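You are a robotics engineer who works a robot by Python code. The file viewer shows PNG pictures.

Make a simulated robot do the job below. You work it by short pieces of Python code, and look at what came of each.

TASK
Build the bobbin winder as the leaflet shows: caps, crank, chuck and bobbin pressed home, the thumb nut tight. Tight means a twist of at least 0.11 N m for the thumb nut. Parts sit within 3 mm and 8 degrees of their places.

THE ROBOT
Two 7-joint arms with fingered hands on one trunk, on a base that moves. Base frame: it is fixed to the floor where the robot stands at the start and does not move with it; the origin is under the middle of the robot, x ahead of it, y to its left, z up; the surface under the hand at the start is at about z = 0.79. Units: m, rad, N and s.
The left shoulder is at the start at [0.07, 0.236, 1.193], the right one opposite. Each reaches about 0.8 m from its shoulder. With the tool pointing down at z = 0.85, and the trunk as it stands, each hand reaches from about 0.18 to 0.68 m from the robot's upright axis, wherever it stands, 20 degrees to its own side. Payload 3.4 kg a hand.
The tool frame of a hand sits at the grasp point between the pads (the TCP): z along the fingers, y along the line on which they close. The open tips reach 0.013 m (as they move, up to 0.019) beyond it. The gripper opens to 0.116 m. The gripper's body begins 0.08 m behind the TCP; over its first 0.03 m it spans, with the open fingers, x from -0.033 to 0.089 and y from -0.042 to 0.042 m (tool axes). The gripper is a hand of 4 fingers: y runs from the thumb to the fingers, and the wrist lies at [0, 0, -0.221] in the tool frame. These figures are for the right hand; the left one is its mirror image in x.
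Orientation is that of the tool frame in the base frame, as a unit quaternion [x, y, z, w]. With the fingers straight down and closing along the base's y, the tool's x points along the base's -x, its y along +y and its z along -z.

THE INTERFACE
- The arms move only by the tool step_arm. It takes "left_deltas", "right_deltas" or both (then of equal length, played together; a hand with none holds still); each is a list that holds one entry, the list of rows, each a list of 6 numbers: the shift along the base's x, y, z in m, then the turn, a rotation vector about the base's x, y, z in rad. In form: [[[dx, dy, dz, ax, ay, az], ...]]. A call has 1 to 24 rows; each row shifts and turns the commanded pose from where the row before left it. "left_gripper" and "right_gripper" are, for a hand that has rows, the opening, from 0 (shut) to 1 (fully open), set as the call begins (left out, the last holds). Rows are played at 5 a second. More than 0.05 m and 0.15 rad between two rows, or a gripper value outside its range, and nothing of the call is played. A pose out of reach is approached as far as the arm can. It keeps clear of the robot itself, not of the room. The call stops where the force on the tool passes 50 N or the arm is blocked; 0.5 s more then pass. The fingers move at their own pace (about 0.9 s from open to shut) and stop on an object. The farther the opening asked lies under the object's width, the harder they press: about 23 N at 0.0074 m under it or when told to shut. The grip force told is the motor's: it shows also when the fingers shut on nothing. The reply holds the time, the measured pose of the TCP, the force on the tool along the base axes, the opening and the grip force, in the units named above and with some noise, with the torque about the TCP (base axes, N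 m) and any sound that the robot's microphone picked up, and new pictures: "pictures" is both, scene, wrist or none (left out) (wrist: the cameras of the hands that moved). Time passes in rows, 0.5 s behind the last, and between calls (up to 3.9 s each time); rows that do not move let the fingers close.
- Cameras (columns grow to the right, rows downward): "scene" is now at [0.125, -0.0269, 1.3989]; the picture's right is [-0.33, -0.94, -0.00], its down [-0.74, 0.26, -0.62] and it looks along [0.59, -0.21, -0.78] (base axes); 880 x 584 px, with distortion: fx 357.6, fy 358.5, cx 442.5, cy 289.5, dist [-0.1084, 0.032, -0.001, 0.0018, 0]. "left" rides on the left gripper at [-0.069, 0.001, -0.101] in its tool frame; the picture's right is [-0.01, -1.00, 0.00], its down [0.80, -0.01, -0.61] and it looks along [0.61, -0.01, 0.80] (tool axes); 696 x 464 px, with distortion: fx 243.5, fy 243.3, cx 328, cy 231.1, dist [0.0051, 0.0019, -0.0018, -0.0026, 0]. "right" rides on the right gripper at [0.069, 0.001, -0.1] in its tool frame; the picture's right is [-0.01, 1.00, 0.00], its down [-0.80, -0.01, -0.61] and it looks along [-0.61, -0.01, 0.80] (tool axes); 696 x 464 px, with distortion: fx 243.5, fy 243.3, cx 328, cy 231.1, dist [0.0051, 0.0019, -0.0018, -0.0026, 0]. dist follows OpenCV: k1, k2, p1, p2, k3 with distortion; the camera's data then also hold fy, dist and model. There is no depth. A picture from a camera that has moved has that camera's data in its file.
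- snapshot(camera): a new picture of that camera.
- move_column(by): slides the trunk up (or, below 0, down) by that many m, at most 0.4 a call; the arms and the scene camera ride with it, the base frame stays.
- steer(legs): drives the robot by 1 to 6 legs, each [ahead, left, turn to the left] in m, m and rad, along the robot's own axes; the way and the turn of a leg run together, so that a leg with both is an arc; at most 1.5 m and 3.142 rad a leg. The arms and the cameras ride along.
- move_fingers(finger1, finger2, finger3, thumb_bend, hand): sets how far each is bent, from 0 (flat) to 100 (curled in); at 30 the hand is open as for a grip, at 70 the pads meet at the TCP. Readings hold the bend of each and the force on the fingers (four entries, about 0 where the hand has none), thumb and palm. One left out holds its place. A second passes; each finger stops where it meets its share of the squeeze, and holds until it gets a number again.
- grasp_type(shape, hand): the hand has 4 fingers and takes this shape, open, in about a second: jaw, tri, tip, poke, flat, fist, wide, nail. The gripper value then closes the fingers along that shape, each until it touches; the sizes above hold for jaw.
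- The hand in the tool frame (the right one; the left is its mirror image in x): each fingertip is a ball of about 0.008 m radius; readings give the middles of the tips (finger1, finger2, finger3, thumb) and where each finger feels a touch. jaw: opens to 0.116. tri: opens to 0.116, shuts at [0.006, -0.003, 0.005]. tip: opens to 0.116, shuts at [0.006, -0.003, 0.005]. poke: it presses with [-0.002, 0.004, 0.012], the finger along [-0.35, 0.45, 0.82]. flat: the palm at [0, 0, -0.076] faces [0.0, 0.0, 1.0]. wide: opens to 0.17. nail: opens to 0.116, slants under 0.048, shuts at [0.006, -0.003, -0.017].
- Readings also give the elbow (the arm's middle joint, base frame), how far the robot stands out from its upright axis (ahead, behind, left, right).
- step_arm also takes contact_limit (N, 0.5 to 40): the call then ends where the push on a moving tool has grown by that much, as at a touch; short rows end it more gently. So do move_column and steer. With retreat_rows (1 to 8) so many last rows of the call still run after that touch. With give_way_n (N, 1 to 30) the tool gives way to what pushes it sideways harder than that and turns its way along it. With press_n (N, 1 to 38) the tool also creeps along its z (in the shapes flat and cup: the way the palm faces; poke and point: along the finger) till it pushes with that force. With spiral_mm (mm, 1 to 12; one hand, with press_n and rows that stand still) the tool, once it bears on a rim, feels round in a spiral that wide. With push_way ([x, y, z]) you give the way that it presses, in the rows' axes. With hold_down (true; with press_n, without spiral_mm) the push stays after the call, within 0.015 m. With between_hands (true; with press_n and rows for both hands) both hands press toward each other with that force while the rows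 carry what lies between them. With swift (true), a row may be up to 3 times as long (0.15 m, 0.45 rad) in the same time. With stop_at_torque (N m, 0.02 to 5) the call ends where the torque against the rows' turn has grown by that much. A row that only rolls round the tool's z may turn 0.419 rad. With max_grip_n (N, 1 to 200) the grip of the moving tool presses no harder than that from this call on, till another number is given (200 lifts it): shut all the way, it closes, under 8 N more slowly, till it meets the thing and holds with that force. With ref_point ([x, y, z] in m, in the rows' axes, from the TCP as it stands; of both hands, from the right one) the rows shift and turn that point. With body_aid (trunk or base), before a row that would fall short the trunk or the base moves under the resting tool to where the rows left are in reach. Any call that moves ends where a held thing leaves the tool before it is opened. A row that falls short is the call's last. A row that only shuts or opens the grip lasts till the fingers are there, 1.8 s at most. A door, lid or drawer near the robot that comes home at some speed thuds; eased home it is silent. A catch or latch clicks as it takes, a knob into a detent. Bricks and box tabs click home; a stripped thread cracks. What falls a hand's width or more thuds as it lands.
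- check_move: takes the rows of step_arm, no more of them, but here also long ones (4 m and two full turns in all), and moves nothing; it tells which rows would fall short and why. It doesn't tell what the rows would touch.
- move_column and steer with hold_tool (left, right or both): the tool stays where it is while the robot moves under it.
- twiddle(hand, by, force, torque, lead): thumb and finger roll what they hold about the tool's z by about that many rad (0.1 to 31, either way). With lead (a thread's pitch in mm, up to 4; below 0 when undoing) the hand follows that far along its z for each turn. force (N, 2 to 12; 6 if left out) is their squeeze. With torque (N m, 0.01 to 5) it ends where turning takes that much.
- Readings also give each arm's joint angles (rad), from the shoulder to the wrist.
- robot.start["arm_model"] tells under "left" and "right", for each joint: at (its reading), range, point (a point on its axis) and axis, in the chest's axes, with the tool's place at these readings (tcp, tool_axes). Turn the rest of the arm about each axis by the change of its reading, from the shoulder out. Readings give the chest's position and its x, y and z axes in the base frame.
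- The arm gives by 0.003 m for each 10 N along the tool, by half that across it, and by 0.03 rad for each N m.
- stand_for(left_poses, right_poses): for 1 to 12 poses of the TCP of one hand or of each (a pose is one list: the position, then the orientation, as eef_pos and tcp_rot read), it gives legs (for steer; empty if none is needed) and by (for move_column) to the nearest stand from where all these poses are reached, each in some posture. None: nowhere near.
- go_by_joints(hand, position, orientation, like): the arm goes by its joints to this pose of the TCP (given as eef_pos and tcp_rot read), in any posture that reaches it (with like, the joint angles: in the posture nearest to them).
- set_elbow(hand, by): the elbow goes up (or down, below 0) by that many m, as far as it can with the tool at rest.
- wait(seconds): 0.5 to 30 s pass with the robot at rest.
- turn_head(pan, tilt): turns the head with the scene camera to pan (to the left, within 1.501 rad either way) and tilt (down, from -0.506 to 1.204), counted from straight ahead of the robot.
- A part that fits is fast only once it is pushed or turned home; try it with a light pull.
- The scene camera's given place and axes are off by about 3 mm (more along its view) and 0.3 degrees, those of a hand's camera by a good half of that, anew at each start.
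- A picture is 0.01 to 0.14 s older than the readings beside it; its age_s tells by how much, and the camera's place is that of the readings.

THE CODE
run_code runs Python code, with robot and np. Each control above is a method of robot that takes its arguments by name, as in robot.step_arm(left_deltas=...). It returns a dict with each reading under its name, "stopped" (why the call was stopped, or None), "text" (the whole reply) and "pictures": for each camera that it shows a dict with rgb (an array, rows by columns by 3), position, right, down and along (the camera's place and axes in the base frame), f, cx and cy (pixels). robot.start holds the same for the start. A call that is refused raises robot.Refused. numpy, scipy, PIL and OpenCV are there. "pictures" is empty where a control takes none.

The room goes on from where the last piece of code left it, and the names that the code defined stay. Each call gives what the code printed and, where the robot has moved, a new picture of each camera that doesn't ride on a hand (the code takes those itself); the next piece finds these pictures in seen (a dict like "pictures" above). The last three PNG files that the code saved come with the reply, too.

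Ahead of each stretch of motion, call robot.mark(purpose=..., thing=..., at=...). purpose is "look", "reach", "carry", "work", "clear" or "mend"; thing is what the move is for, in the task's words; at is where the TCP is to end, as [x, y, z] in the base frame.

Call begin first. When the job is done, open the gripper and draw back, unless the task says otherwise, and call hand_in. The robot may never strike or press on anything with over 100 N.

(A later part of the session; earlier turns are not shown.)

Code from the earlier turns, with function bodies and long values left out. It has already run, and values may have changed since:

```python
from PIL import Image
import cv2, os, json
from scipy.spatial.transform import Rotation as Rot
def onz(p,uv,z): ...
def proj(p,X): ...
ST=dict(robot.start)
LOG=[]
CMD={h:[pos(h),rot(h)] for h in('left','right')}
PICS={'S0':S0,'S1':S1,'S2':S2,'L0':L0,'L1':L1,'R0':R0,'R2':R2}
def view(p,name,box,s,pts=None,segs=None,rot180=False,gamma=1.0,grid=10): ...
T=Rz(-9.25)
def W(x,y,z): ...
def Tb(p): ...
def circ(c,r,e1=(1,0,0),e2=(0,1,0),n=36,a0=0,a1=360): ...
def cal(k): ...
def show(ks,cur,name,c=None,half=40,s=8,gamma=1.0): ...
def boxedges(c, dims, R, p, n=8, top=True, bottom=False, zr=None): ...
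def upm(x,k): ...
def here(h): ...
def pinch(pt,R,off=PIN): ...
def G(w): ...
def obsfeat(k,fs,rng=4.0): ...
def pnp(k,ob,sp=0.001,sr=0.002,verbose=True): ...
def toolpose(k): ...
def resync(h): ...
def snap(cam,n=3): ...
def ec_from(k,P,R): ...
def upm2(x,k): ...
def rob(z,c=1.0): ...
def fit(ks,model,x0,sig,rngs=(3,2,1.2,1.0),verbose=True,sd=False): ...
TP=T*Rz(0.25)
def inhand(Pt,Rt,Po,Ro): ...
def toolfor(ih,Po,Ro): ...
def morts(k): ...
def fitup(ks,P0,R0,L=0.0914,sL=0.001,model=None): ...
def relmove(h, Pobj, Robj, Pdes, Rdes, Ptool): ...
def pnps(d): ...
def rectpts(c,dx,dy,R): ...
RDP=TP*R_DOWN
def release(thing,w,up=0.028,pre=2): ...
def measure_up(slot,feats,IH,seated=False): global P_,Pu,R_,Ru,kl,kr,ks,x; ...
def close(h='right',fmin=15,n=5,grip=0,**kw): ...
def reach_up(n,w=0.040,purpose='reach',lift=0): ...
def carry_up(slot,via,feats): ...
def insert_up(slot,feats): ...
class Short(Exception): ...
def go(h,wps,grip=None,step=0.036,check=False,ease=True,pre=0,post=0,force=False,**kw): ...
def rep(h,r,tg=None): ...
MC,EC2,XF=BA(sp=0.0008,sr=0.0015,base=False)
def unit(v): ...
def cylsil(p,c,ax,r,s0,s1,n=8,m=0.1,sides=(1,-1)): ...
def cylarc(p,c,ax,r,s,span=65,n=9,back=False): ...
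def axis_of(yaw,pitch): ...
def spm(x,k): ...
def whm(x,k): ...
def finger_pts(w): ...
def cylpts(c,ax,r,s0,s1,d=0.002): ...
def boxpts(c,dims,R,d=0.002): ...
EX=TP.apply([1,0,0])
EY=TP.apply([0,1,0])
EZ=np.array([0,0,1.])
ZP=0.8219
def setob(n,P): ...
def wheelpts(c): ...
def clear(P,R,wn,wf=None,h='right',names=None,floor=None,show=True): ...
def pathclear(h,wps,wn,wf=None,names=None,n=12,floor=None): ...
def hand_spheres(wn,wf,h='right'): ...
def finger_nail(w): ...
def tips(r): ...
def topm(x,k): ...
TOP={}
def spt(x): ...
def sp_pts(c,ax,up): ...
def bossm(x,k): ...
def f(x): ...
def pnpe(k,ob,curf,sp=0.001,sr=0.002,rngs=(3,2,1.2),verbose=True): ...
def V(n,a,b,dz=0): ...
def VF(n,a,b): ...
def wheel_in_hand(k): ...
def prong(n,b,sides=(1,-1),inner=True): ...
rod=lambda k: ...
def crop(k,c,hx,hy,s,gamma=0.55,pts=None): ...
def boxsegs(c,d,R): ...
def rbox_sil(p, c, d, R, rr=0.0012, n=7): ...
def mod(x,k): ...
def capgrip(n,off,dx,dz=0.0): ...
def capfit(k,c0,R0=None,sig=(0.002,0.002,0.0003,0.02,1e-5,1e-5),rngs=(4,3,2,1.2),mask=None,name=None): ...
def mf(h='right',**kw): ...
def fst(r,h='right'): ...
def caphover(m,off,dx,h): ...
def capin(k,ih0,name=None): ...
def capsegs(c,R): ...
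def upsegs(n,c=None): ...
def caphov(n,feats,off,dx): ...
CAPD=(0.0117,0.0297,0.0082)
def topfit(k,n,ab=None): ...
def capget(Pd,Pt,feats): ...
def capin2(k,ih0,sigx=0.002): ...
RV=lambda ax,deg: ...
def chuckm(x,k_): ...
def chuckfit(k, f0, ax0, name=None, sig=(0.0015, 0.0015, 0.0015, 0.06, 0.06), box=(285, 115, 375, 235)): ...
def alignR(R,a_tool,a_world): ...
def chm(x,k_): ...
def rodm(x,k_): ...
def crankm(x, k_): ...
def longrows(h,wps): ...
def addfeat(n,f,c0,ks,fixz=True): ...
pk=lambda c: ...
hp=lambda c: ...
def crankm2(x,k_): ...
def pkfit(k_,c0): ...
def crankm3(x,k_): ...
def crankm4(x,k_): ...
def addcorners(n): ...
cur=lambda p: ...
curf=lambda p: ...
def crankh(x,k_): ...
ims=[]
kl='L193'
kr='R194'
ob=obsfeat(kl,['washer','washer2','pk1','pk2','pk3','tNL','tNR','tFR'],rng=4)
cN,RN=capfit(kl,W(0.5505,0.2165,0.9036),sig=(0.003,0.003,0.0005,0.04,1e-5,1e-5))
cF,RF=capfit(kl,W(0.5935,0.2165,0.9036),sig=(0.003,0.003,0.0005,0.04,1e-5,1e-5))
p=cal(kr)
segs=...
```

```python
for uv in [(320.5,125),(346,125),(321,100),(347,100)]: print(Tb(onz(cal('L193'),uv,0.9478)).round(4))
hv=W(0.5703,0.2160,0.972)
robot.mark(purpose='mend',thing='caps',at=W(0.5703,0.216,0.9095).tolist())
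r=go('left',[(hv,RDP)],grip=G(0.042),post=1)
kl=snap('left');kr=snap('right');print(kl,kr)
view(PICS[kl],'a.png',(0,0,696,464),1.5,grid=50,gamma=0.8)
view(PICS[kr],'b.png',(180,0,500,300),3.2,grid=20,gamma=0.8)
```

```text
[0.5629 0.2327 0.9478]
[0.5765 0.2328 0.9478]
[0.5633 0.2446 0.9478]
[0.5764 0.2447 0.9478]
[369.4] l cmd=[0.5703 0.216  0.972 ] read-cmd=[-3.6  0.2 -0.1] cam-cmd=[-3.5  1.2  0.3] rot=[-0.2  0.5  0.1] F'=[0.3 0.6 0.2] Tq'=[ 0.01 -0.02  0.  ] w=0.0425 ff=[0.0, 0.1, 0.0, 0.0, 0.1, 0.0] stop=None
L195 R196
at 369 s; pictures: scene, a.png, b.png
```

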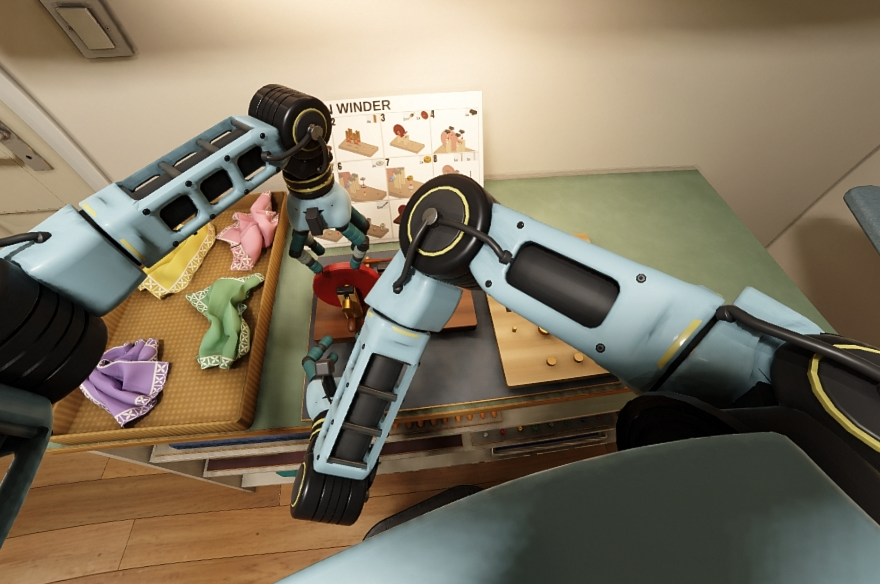

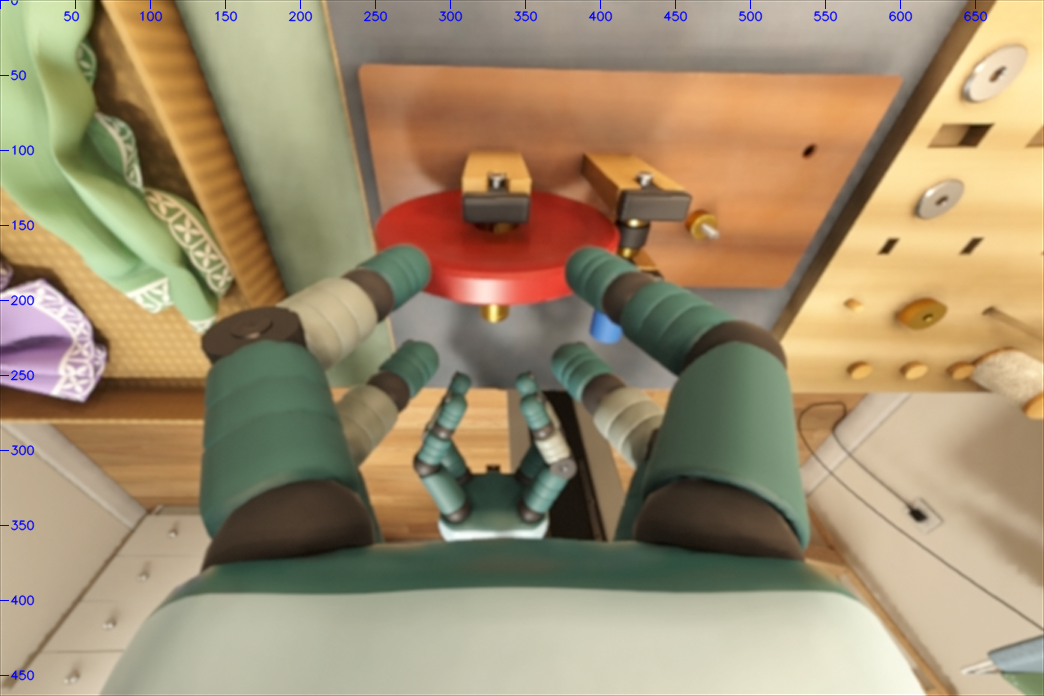

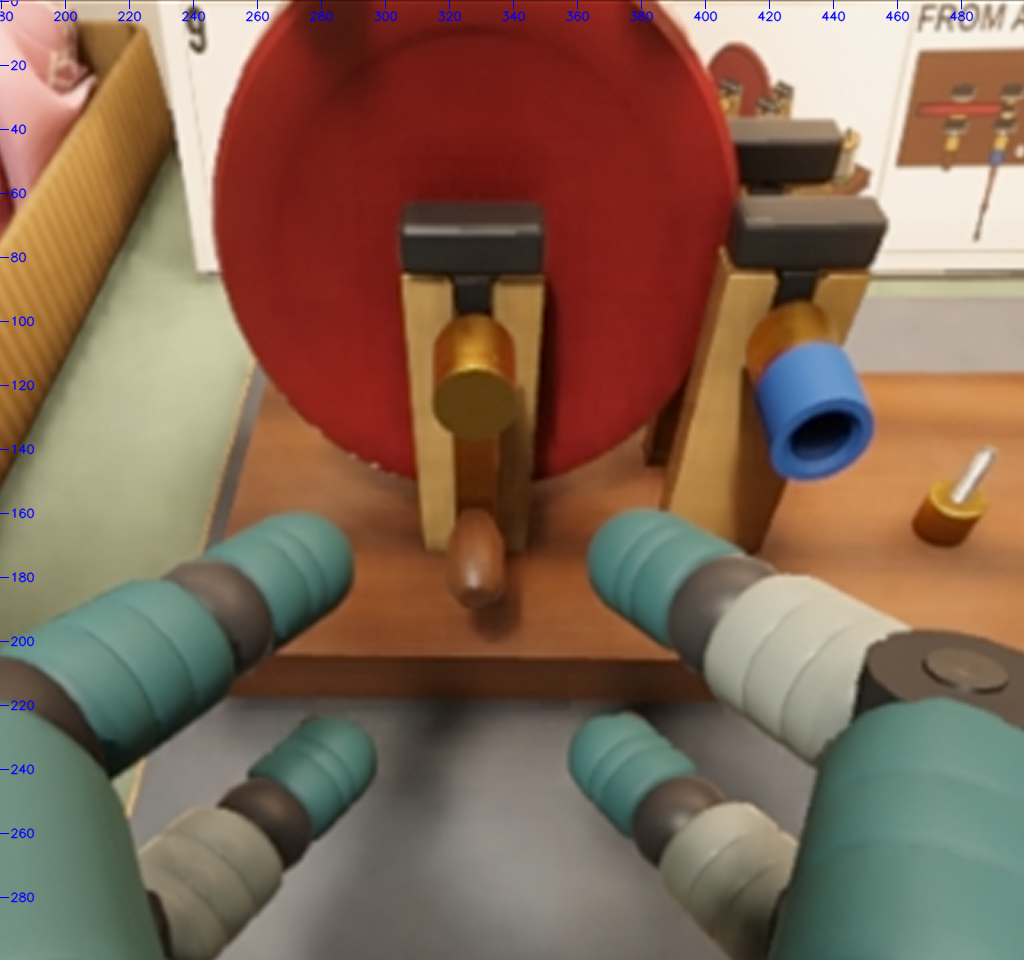

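```python
kl='L195'
ob=obsfeat(kl,['washer','washer2','pk1','pk2','tNL'],rng=5)
pnp(kl,ob,sp=0.002,sr=0.004)
p=cal(kl)
for n in ['hS','boss']:
    o=obsfeat(kl,[n],rng=6)
    if n in o: print(n,Tb(onz(p,o[n],XF[n][2]))-Tb(XF[n]))
P,R=toolpose(kl);print('tool',Tb(P),np.degrees(Tb((R*RDP.inv()).as_rotvec())))
cF2,RF2=capfit(kl,cF,sig=(0.003,0.003,0.0003,0.04,1e-5,1e-5),name='a.png');print(Tb(cF2),Tb(cF))
print(np.array(ST['left_fingertips'])*1000)
wc=W(0.5765,0.216,0.888)
view(p,'b.png',(230,30,610,240),2.6,grid=20,gamma=0.8,segs=[circ(wc,0.06,EY,EZ,60)[0],circ(wc-EX*0.0135,0.06,EY,EZ,60)[0],circ(XF['boss'],0.0078)[0],circ(XF['hS'],0.003)[0]])
```

```text
L195 pnp shift T-frame mm [-0.1  -1.36 -1.16] deg [-0.08  0.14  0.16] {'washer': [0.7, -0.4], 'washer2': [-2.5, 0.8], 'pk1': [-0.1, 0.1], 'pk2': [-0.0, 0.2], 'tNL': [0.3, -0.9]}
hS [-0.0007 -0.0005  0.    ]
boss [-0.0001 -0.0004  0.    ]
tool [0.5665 0.2155 0.9713] [-0.279   0.6126  0.2189]
med res px 0.19 n 33 sd 
[0.5913 0.2152 0.9036] [0.5903 0.2159 0.9036]
[[-19.1  29.4   4.7]
 [ 19.6  28.8   5.6]
 [ 18.2 -28.1   3.5]
 [-19.5 -28.9   4. ]]
at 369 s; pictures: a.png, b.png
```

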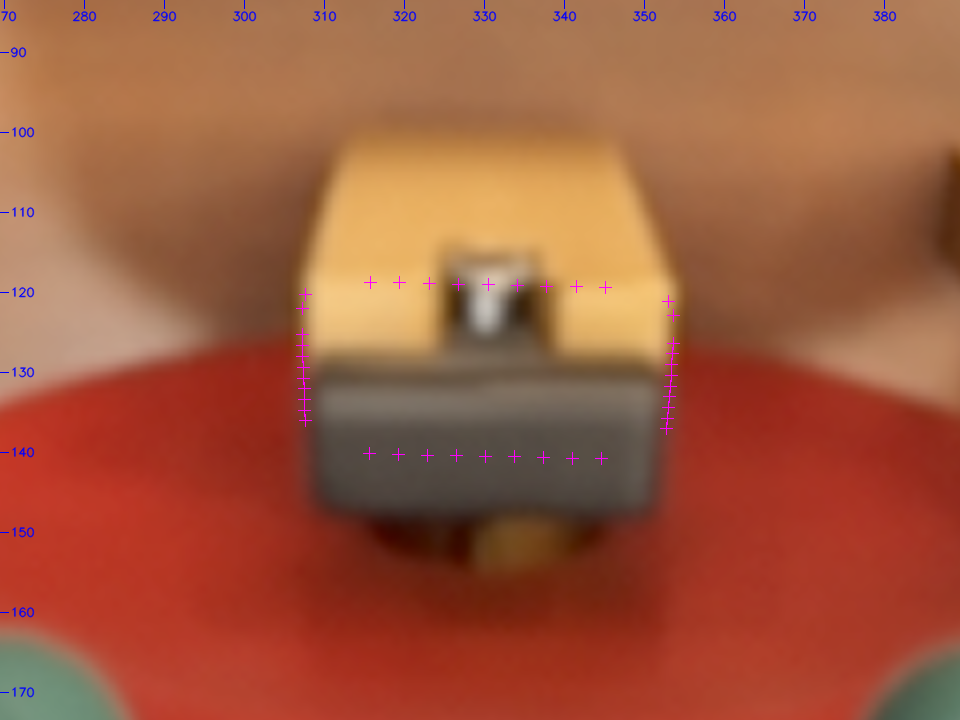

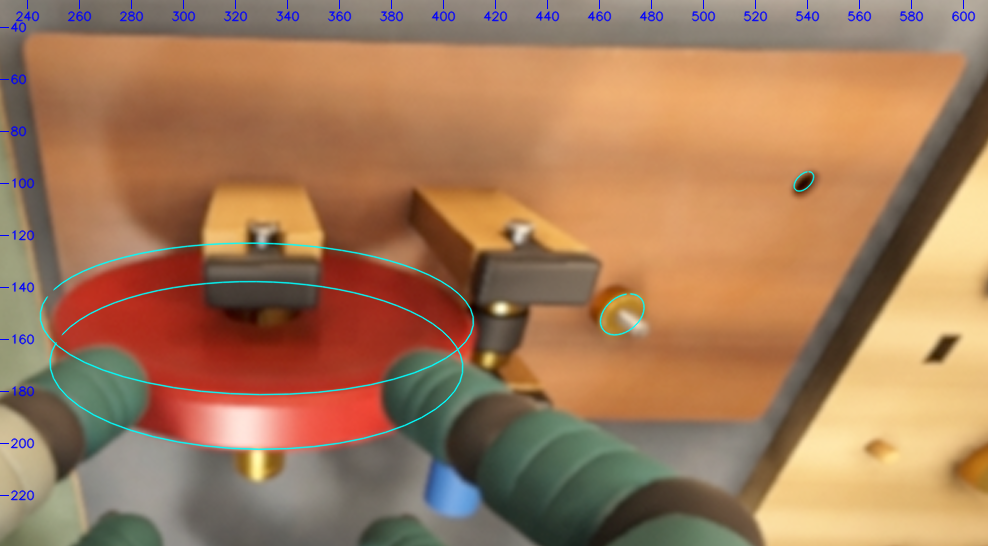

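```python
def capfit2(ks,c0,sig=(0.002,0.002,0.002,0.03),rngs=(2,1.5,1.0)):
    Ps={k:cal(k) for k in ks}
    def pose(x): return np.array(c0)+T.apply(x[:3]),TP*Rot.from_euler('Z',x[3])
    def m(x,k): c,R=pose(x);return rbox_sil(Ps[k],c,CAPD,R,0.0011,9)
    x=fit(ks,m,np.zeros(4),sig,rngs=rngs,sd=True);return pose(x)
cF,RF=capfit2(['L193','L195'],W(0.5872,0.2158,0.9045));print('FL cap',Tb(cF))
cN,RN=capfit2(['L193'],W(0.5502,0.216,0.9045),sig=(0.002,0.002,0.001,0.03));print('NL cap',Tb(cN))
p=cal('L195')
for uv in [(315,118.5),(346,118.8)]: print('FL top rear edge',Tb(onz(p,uv,0.8995)))
a=view(p,None,(295,95,370,160),8,grid=10,gamma=0.7,segs=capsegs(cF,RF)[:2]+upsegs('mFL',W(0.5927,0.2158,0.8995)))
b=view(cal('L193'),None,(283,97,385,162),8,grid=10,gamma=0.7,segs=capsegs(cF,RF)[:2]+capsegs(cN,RN)[:2])
Image.fromarray(np.hstack([a,b])).save('a.png')
```

```text
med res px 0.31 n 74 sd [ 0.17  0.11  0.44 17.07]
FL cap [0.5864 0.2153 0.9027]
med res px 0.1 n 36 sd [ 0.19  0.25  0.79 16.13]
NL cap [0.5495 0.2161 0.9045]
FL top rear edge [0.5972 0.2253 0.8995]
FL top rear edge [0.5973 0.205  0.8995]
at 369 s; pictures: a.png
```

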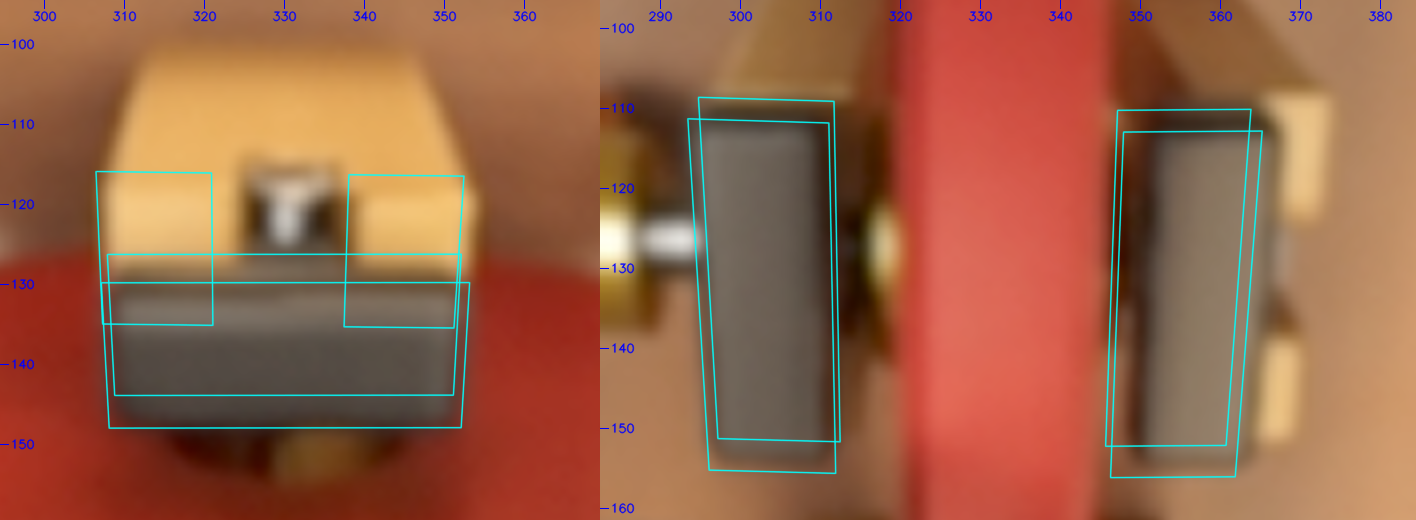

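```python
P,R=toolpose('L195');c0,Rc=CMD['left']
dR=RDP*R.inv()
tgt=c0+(W(0.5673,0.2156,0.9100)-P)
mid=tgt+[0,0,0.045]
r=go('left',[(mid,dR*Rc,0.01),(tgt,dR*Rc,0.005)],ease=False,post=1,contact_limit=3)
kl=snap('left');kr=snap('right');print(kl,kr)
view(PICS[kl],'a.png',(220,100,450,300),4,grid=20,gamma=0.8)
view(PICS[kr],'b.png',(250,0,420,150),6,grid=20,gamma=0.7)
```

```text
[372.6] l cmd=[0.5711 0.2161 0.9107] read-cmd=[-2.1  1.6 -0.5] cam-cmd=[-2.5  0.9 -1.2] rot=[-0.1  0.2 -0.2] F'=[-0.8  0.3 -0.5] Tq'=[-0.03 -0.    0.02] w=0.0425 ff=[0.1, 0.0, 0.1, 0.0, 0.0, 0.0] stop=None
L197 R198
at 373 s; pictures: scene, a.png, b.png
```

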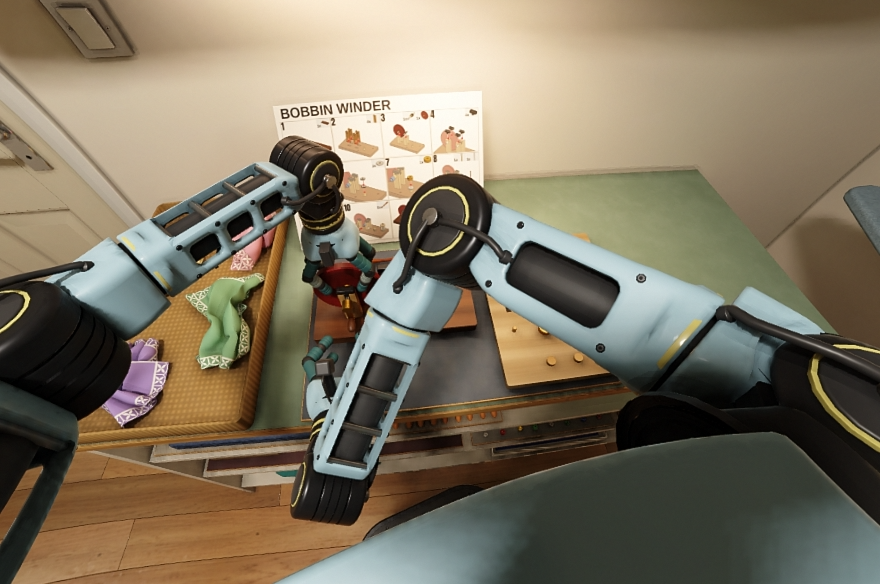

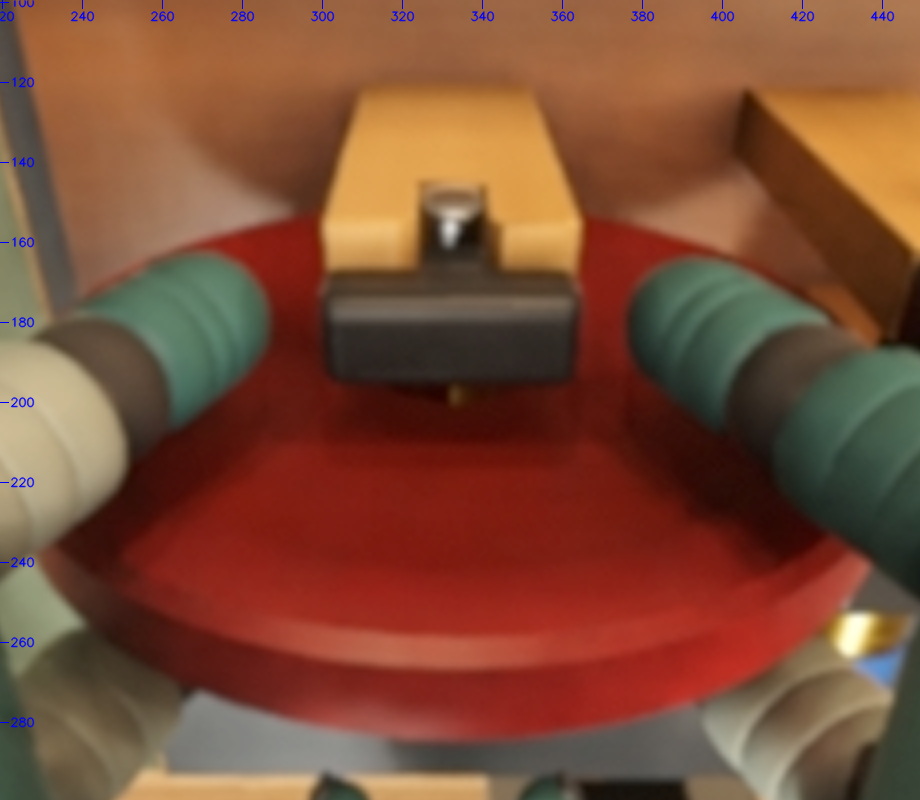

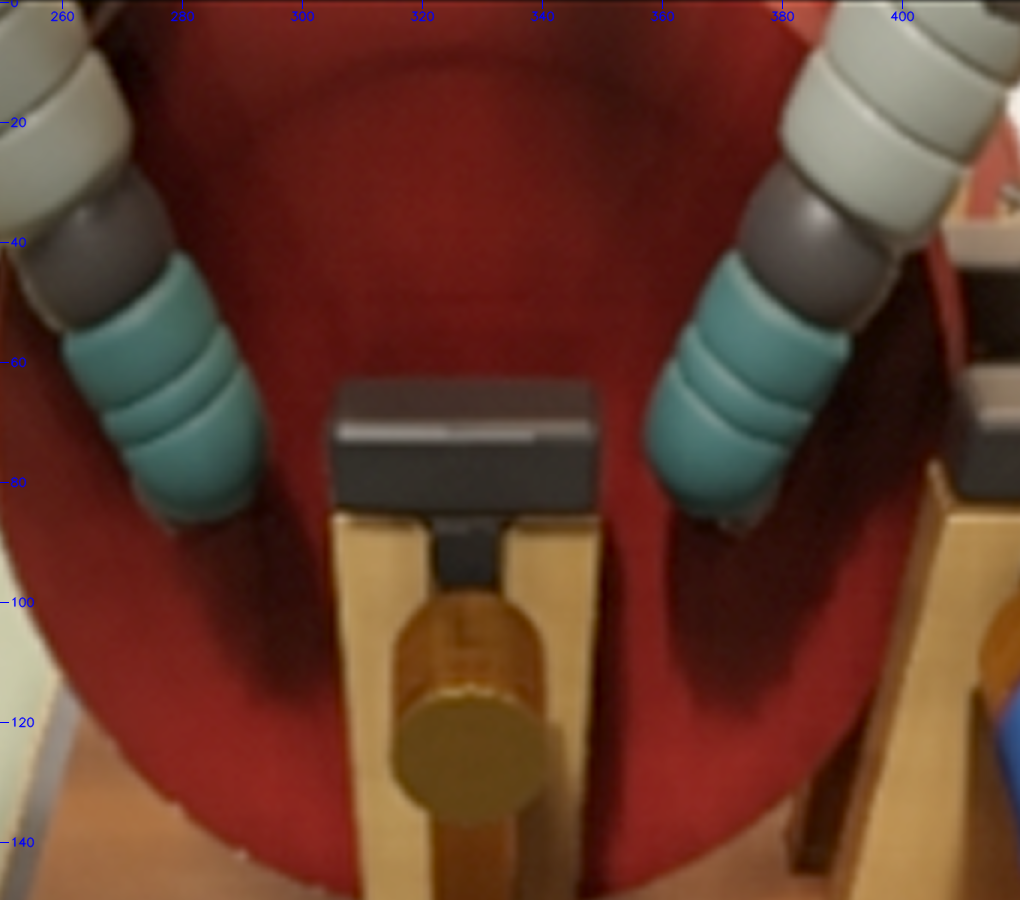

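```python
c0,Rc=CMD['left']
r=go('left',[(c0+T.apply([0,-0.0003,0.0008]),Rc,0.0008)],grip=0,ease=False,post=4,max_grip_n=9)
fst(r,'left')
ka=snap('left');kb=snap('right')
ff=r['left_finger forces']
if min(ff[0],ff[1],ff[2],ff[4])>3:
    c0,Rc=CMD['left']
    r=go('left',[(c0+[0,0,0.008],Rc,0.004)],ease=False,post=1)
    fst(r,'left')
kl=snap('left');kr=snap('right');print(ka,kb,kl,kr)
Image.fromarray(np.hstack([view(PICS[k],None,(260,110,410,230),5,grid=20,gamma=0.8) for k in(ka,kl)])).save('a.png')
Image.fromarray(np.hstack([view(PICS[k],None,(270,20,390,140),6,grid=20,gamma=0.7) for k in(kb,kr)])).save('b.png')
```

```text
[374.8] l cmd=[0.5711 0.2158 0.9115] read-cmd=[-1.4  1.  -0.6] cam-cmd=[-3.1  0.3 -1.6] rot=[-0.1  0.2 -0.2] F'=[0.1 0.3 0.1] Tq'=[ 0.02 -0.07  0.  ] w=0.0275 ff=[7.7, 7.6, 7.1, 0.0, 7.6, 0.0] stop=None heard: snap
[374.8] jaw w=0.0275 gf=9.1 bend=[62.0, 62.0, 61.0, 60.0] ff=[7.7, 7.6, 7.1, 0.0, 7.6, 0.0] F'=[0.1 0.3 0.1] tips=[[-19.0, 20.2, 4.4], [19.3, 18.6, 4.9], [18.8, -21.9, 3.5], [-19.2, -21.2, 3.8]] touch=[[-0.0187, 0.0152, 0.0037], [0.0193, 0.0139, 0.0044], [0.0186, -0.0166, 0.0037], [-0.0193, -0.0151, 0.0038]]
[375.7] l cmd=[0.5711 0.2158 0.9195] read-cmd=[-2.6  0.6 -2.4] cam-cmd=[-2.1  0.8 -0.8] rot=[-0.2  0.2 -0.1] F'=[-0.9 -0.2 -2.6] Tq'=[-0.01 -0.03 -0.01] w=0.0275 ff=[7.7, 7.3, 7.3, 0.0, 7.7, 0.0] stop=None
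[375.7] jaw w=0.0275 gf=8.8 bend=[62.0, 62.0, 61.0, 60.0] ff=[7.7, 7.3, 7.3, 0.0, 7.7, 0.0] F'=[-0.9 -0.2 -2.6] tips=[[-19.0, 20.2, 4.4], [19.3, 18.6, 4.9], [18.8, -21.9, 3.5], [-19.2, -21.2, 3.8]] touch=[[-0.0191, 0.0149, 0.0045], [0.0185, 0.0142, 0.0036], [0.0186, -0.0158, 0.0044], [-0.0193, -0.0149, 0.0039]]
L199 R200 L201 R202
at 376 s; pictures: scene, a.png, b.png
```

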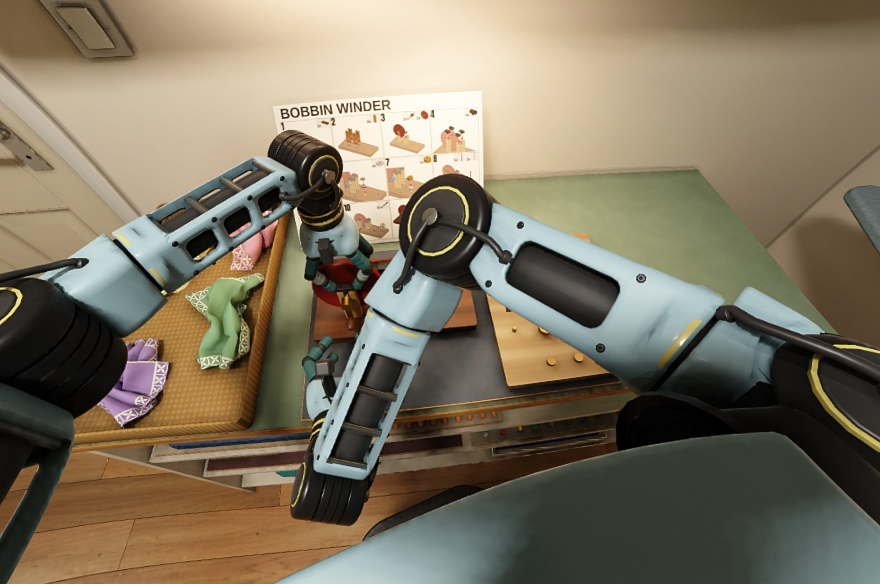

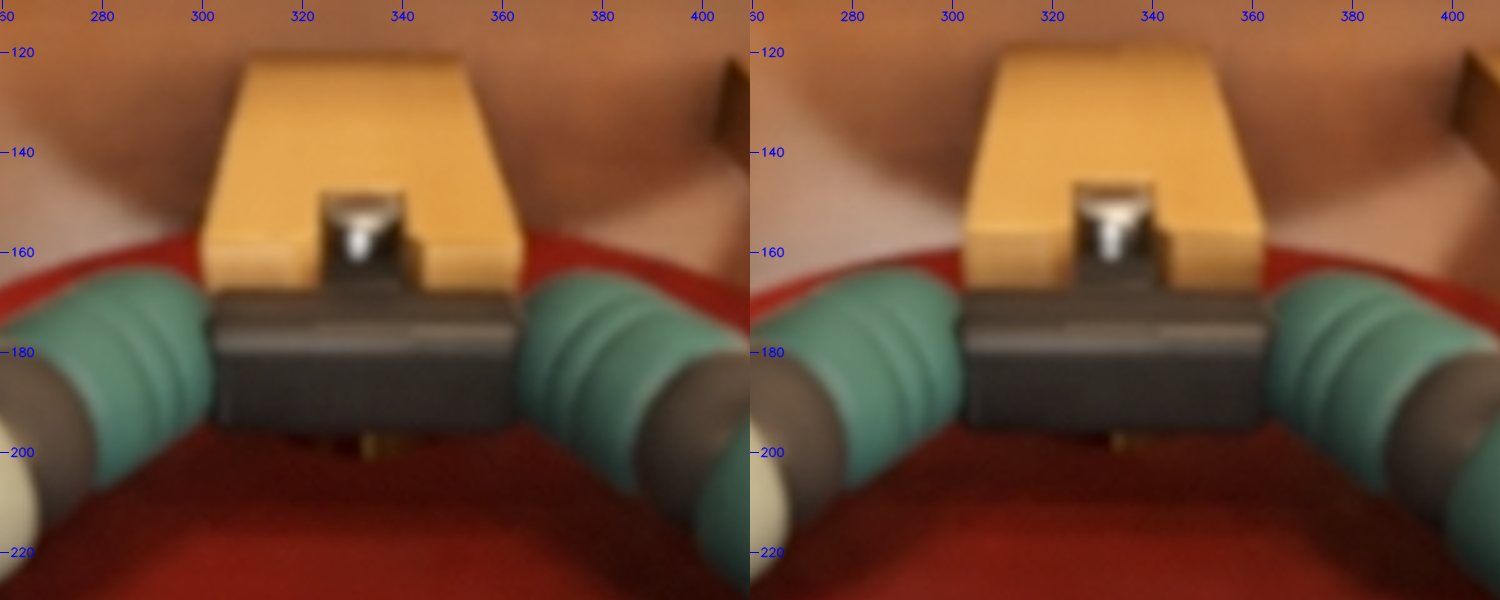

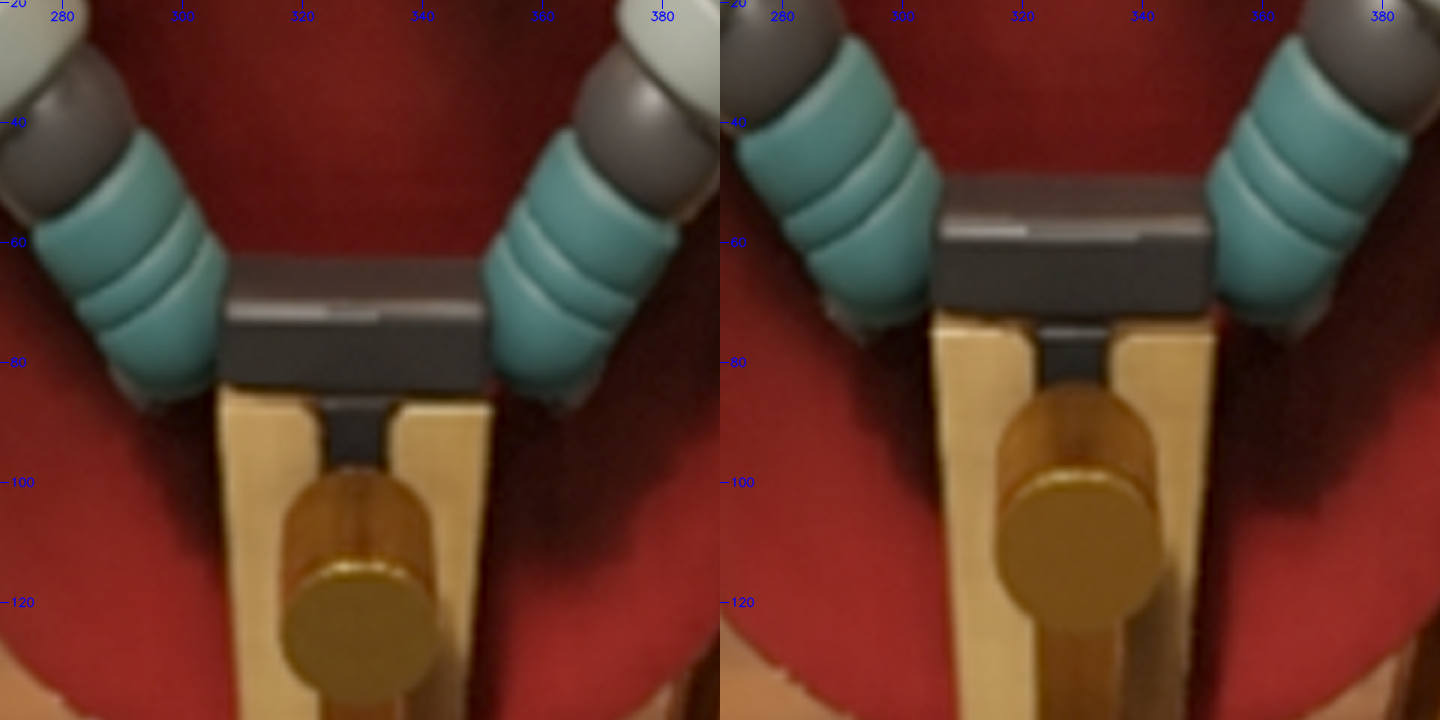

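```python
for k,zc,ru,rc in [('L197',0.8995,155.5,167.3),('L199',0.8998,157.8,167.5),('L201',0.9075,155.8,167.5)]:
    p=cal(k);P,R=toolpose(k)
    u=Tb(onz(p,(312,ru),0.8995));c=Tb(onz(p,(312,rc),zc+0.0003))
    print(k,'tcp',Tb(P).round(4),'upr rear',u.round(4),'cap rear',c.round(4),'off',round((u[0]-c[0])*1000,1), 'base rear edge',Tb(onz(p,(330,{'L197':122,'L199':120.7,'L201':118.6}[k]),ZP)).round(4))
view(PICS['R202'],'a.png',(230,0,480,220),4,grid=20,gamma=0.7)
```

```text
L197 tcp [0.5686 0.217  0.9095] upr rear [0.5982 0.2257 0.8995] cap rear [0.5926 0.2259 0.8998] off 5.6 base rear edge [0.595  0.2171 0.8219]
L199 tcp [0.5681 0.2161 0.91  ] upr rear [0.5964 0.2249 0.8995] cap rear [0.5919 0.225  0.9001] off 4.5 base rear edge [0.5952 0.2161 0.8219]
L201 tcp [0.569  0.2165 0.9187] upr rear [0.5951 0.2259 0.8995] cap rear [0.5924 0.2256 0.9078] off 2.7 base rear edge [0.5956 0.2165 0.8219]
at 376 s; pictures: a.png
```

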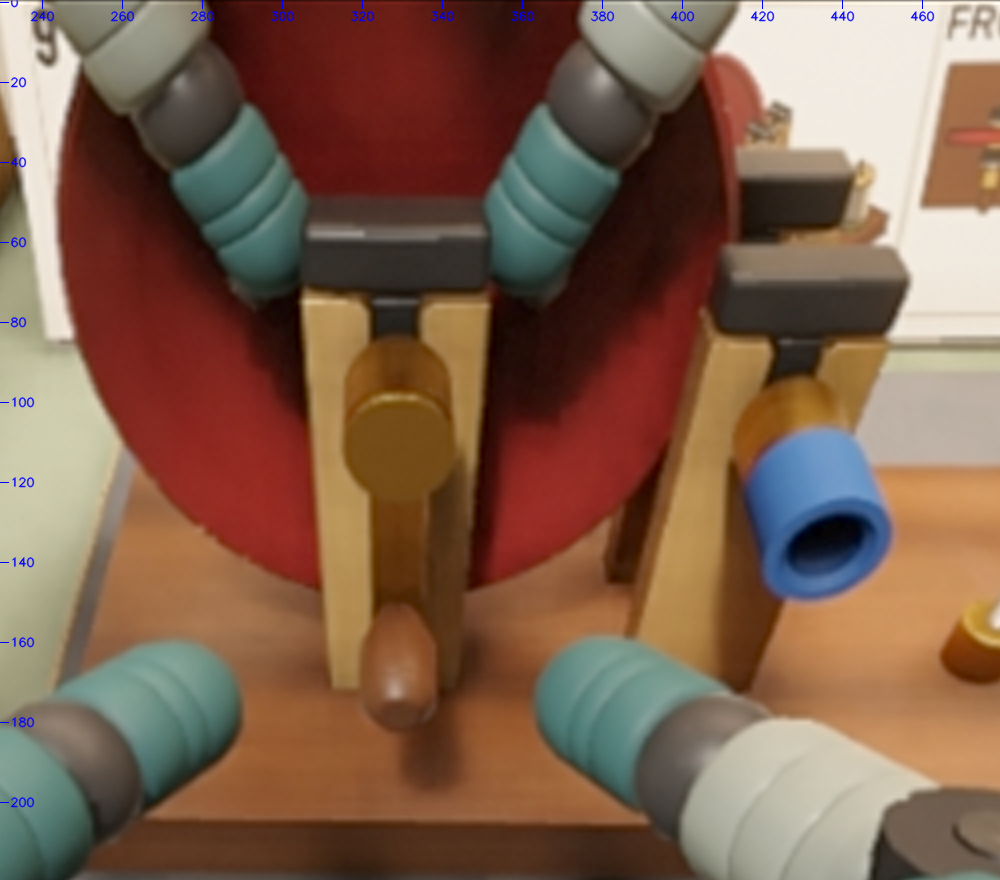

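```python
c0,Rc=CMD['left']
r=go('left',[(c0+T.apply([0.0008,0,-0.003]),Rc,0.003),(c0+T.apply([0.0036,0,-0.004]),Rc,0.003)],ease=False,post=1)
kl=snap('left');kr=snap('right');print(kl,kr)
a=view(PICS[kl],None,(280,110,390,210),7,grid=10,gamma=0.8);b=view(PICS[kr],None,(275,30,385,130),7,grid=10,gamma=0.7)
Image.fromarray(np.hstack([a,b])).save('a.png')
```

```text
[376.6] l cmd=[0.5747 0.2158 0.9155] read-cmd=[-3.4  1.2  0.3] cam-cmd=[-1.7  0.3 -1.1] rot=[-0.2  0.3 -0.2] F'=[ 0.2  0.5 -2.3] Tq'=[ 0.02 -0.06  0.03] w=0.0275 ff=[7.7, 7.5, 7.2, 0.0, 7.6, 0.0] stop=None
L203 R204
at 377 s; pictures: scene, a.png
```

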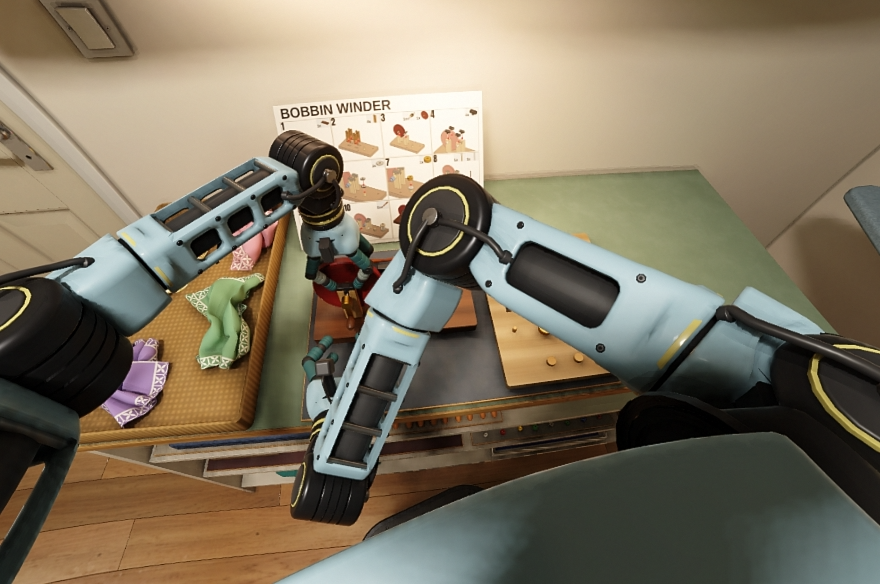

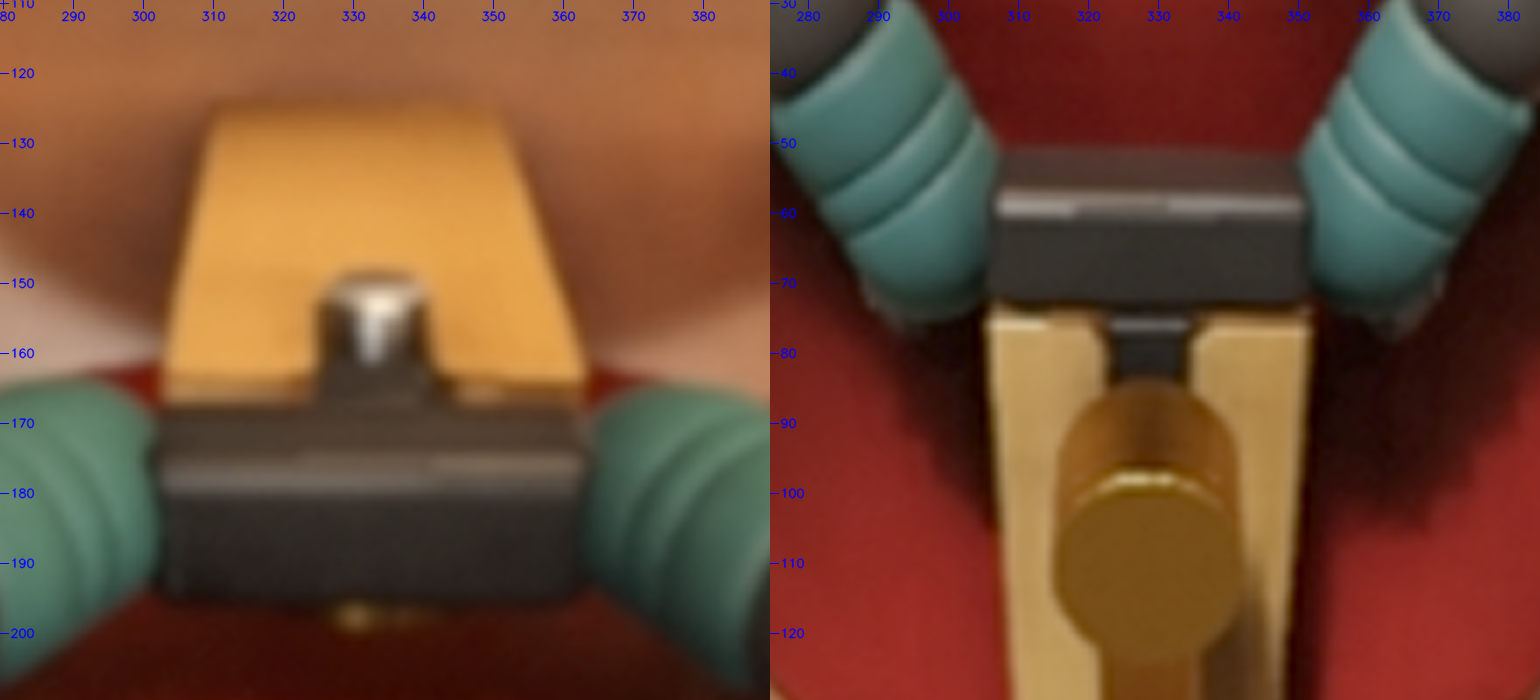

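```python
c0,Rc=CMD['left']
robot.mark(purpose='mend',thing='caps',at=(c0+[0,0,-0.005]).tolist())
r=go('left',[(c0+T.apply([0.0003,0,-0.0075]),Rc,0.0015)],ease=False,post=1,max_grip_n=17,grip=0,contact_limit=14)
fst(r,'left')
kl=snap('left');kr=snap('right');print(kl,kr)
a=view(PICS[kl],None,(280,110,390,210),7,grid=10,gamma=0.8);b=view(PICS[kr],None,(275,30,385,130),7,grid=10,gamma=0.7)
Image.fromarray(np.hstack([a,b])).save('a.png')
```

```text
[378.2] l cmd=[0.575  0.2158 0.908 ] read-cmd=[-3.1  0.9  2.7] cam-cmd=[-4.4  0.3  0.7] rot=[ 0.  -0.  -0.1] F'=[-0.3  0.7  1.7] Tq'=[ 0.01 -0.02 -0.02] w=0.0277 ff=[16.0, 15.5, 14.8, 0.0, 16.0, 0.0] stop=None
[378.2] jaw w=0.0277 gf=17.2 bend=[62.0, 62.0, 61.0, 60.0] ff=[16.0, 15.5, 14.8, 0.0, 16.0, 0.0] F'=[-0.3  0.7  1.7] tips=[[-19.0, 20.2, 4.4], [19.3, 18.6, 4.9], [19.1, -20.8, 4.3], [-19.1, -20.8, 2.7]] touch=[[-0.0191, 0.0156, 0.0039], [0.0188, 0.0137, 0.0035], [0.0189, -0.0155, 0.0044], [-0.0191, -0.0152, 0.0029]]
L205 R206
at 378 s; pictures: scene, a.png
```

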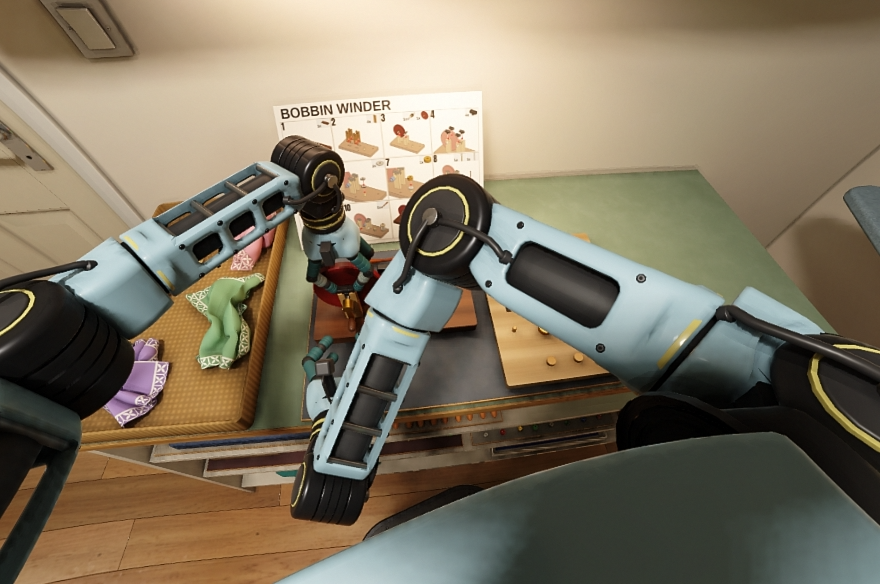

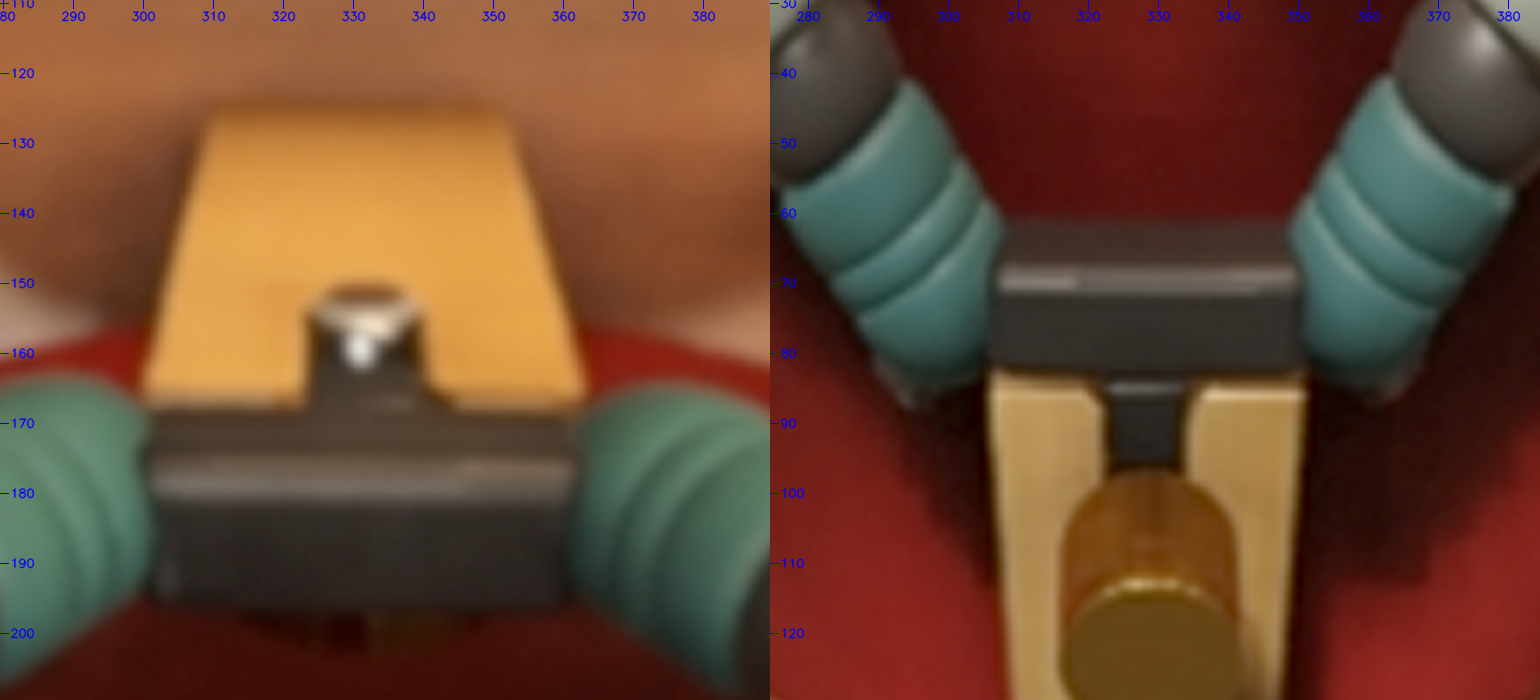

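```python
c0,Rc=CMD['left']
r=go('left',[(c0+T.apply([0.0002,0,-0.005]),Rc,0.001)],ease=False,post=1,contact_limit=15)
fst(r,'left')
kl=snap('left');kr=snap('right');print(kl,kr)
a=view(PICS[kl],None,(280,110,390,210),7,grid=10,gamma=0.8);b=view(PICS[kr],None,(275,30,385,130),7,grid=10,gamma=0.7)
Image.fromarray(np.hstack([a,b])).save('a.png')
```

```text
[379.8] l cmd=[0.5752 0.2158 0.903 ] read-cmd=[-2.6  1.3  5.6] cam-cmd=[-3.8  1.4  5.4] rot=[-0.   0.1 -0.2] F'=[ 0.   1.2 10.8] Tq'=[ 0.1   0.11 -0.01] w=0.0279 ff=[16.6, 17.6, 16.0, 0.1, 17.0, 0.0] stop=None heard: snap
[379.8] jaw w=0.0279 gf=16.6 bend=[62.0, 62.0, 62.0, 60.0] ff=[16.6, 17.6, 16.0, 0.1, 17.0, 0.0] F'=[ 0.   1.2 10.8] tips=[[-19.0, 20.2, 4.4], [19.3, 18.6, 4.9], [19.1, -20.8, 4.3], [-19.1, -20.8, 2.7]] touch=[[-0.0191, 0.0146, 0.0038], [0.0183, 0.0135, 0.0036], [0.0188, -0.0169, 0.0034], [-0.0189, -0.0151, 0.0027]]
L207 R208
at 380 s; pictures: scene, a.png
```

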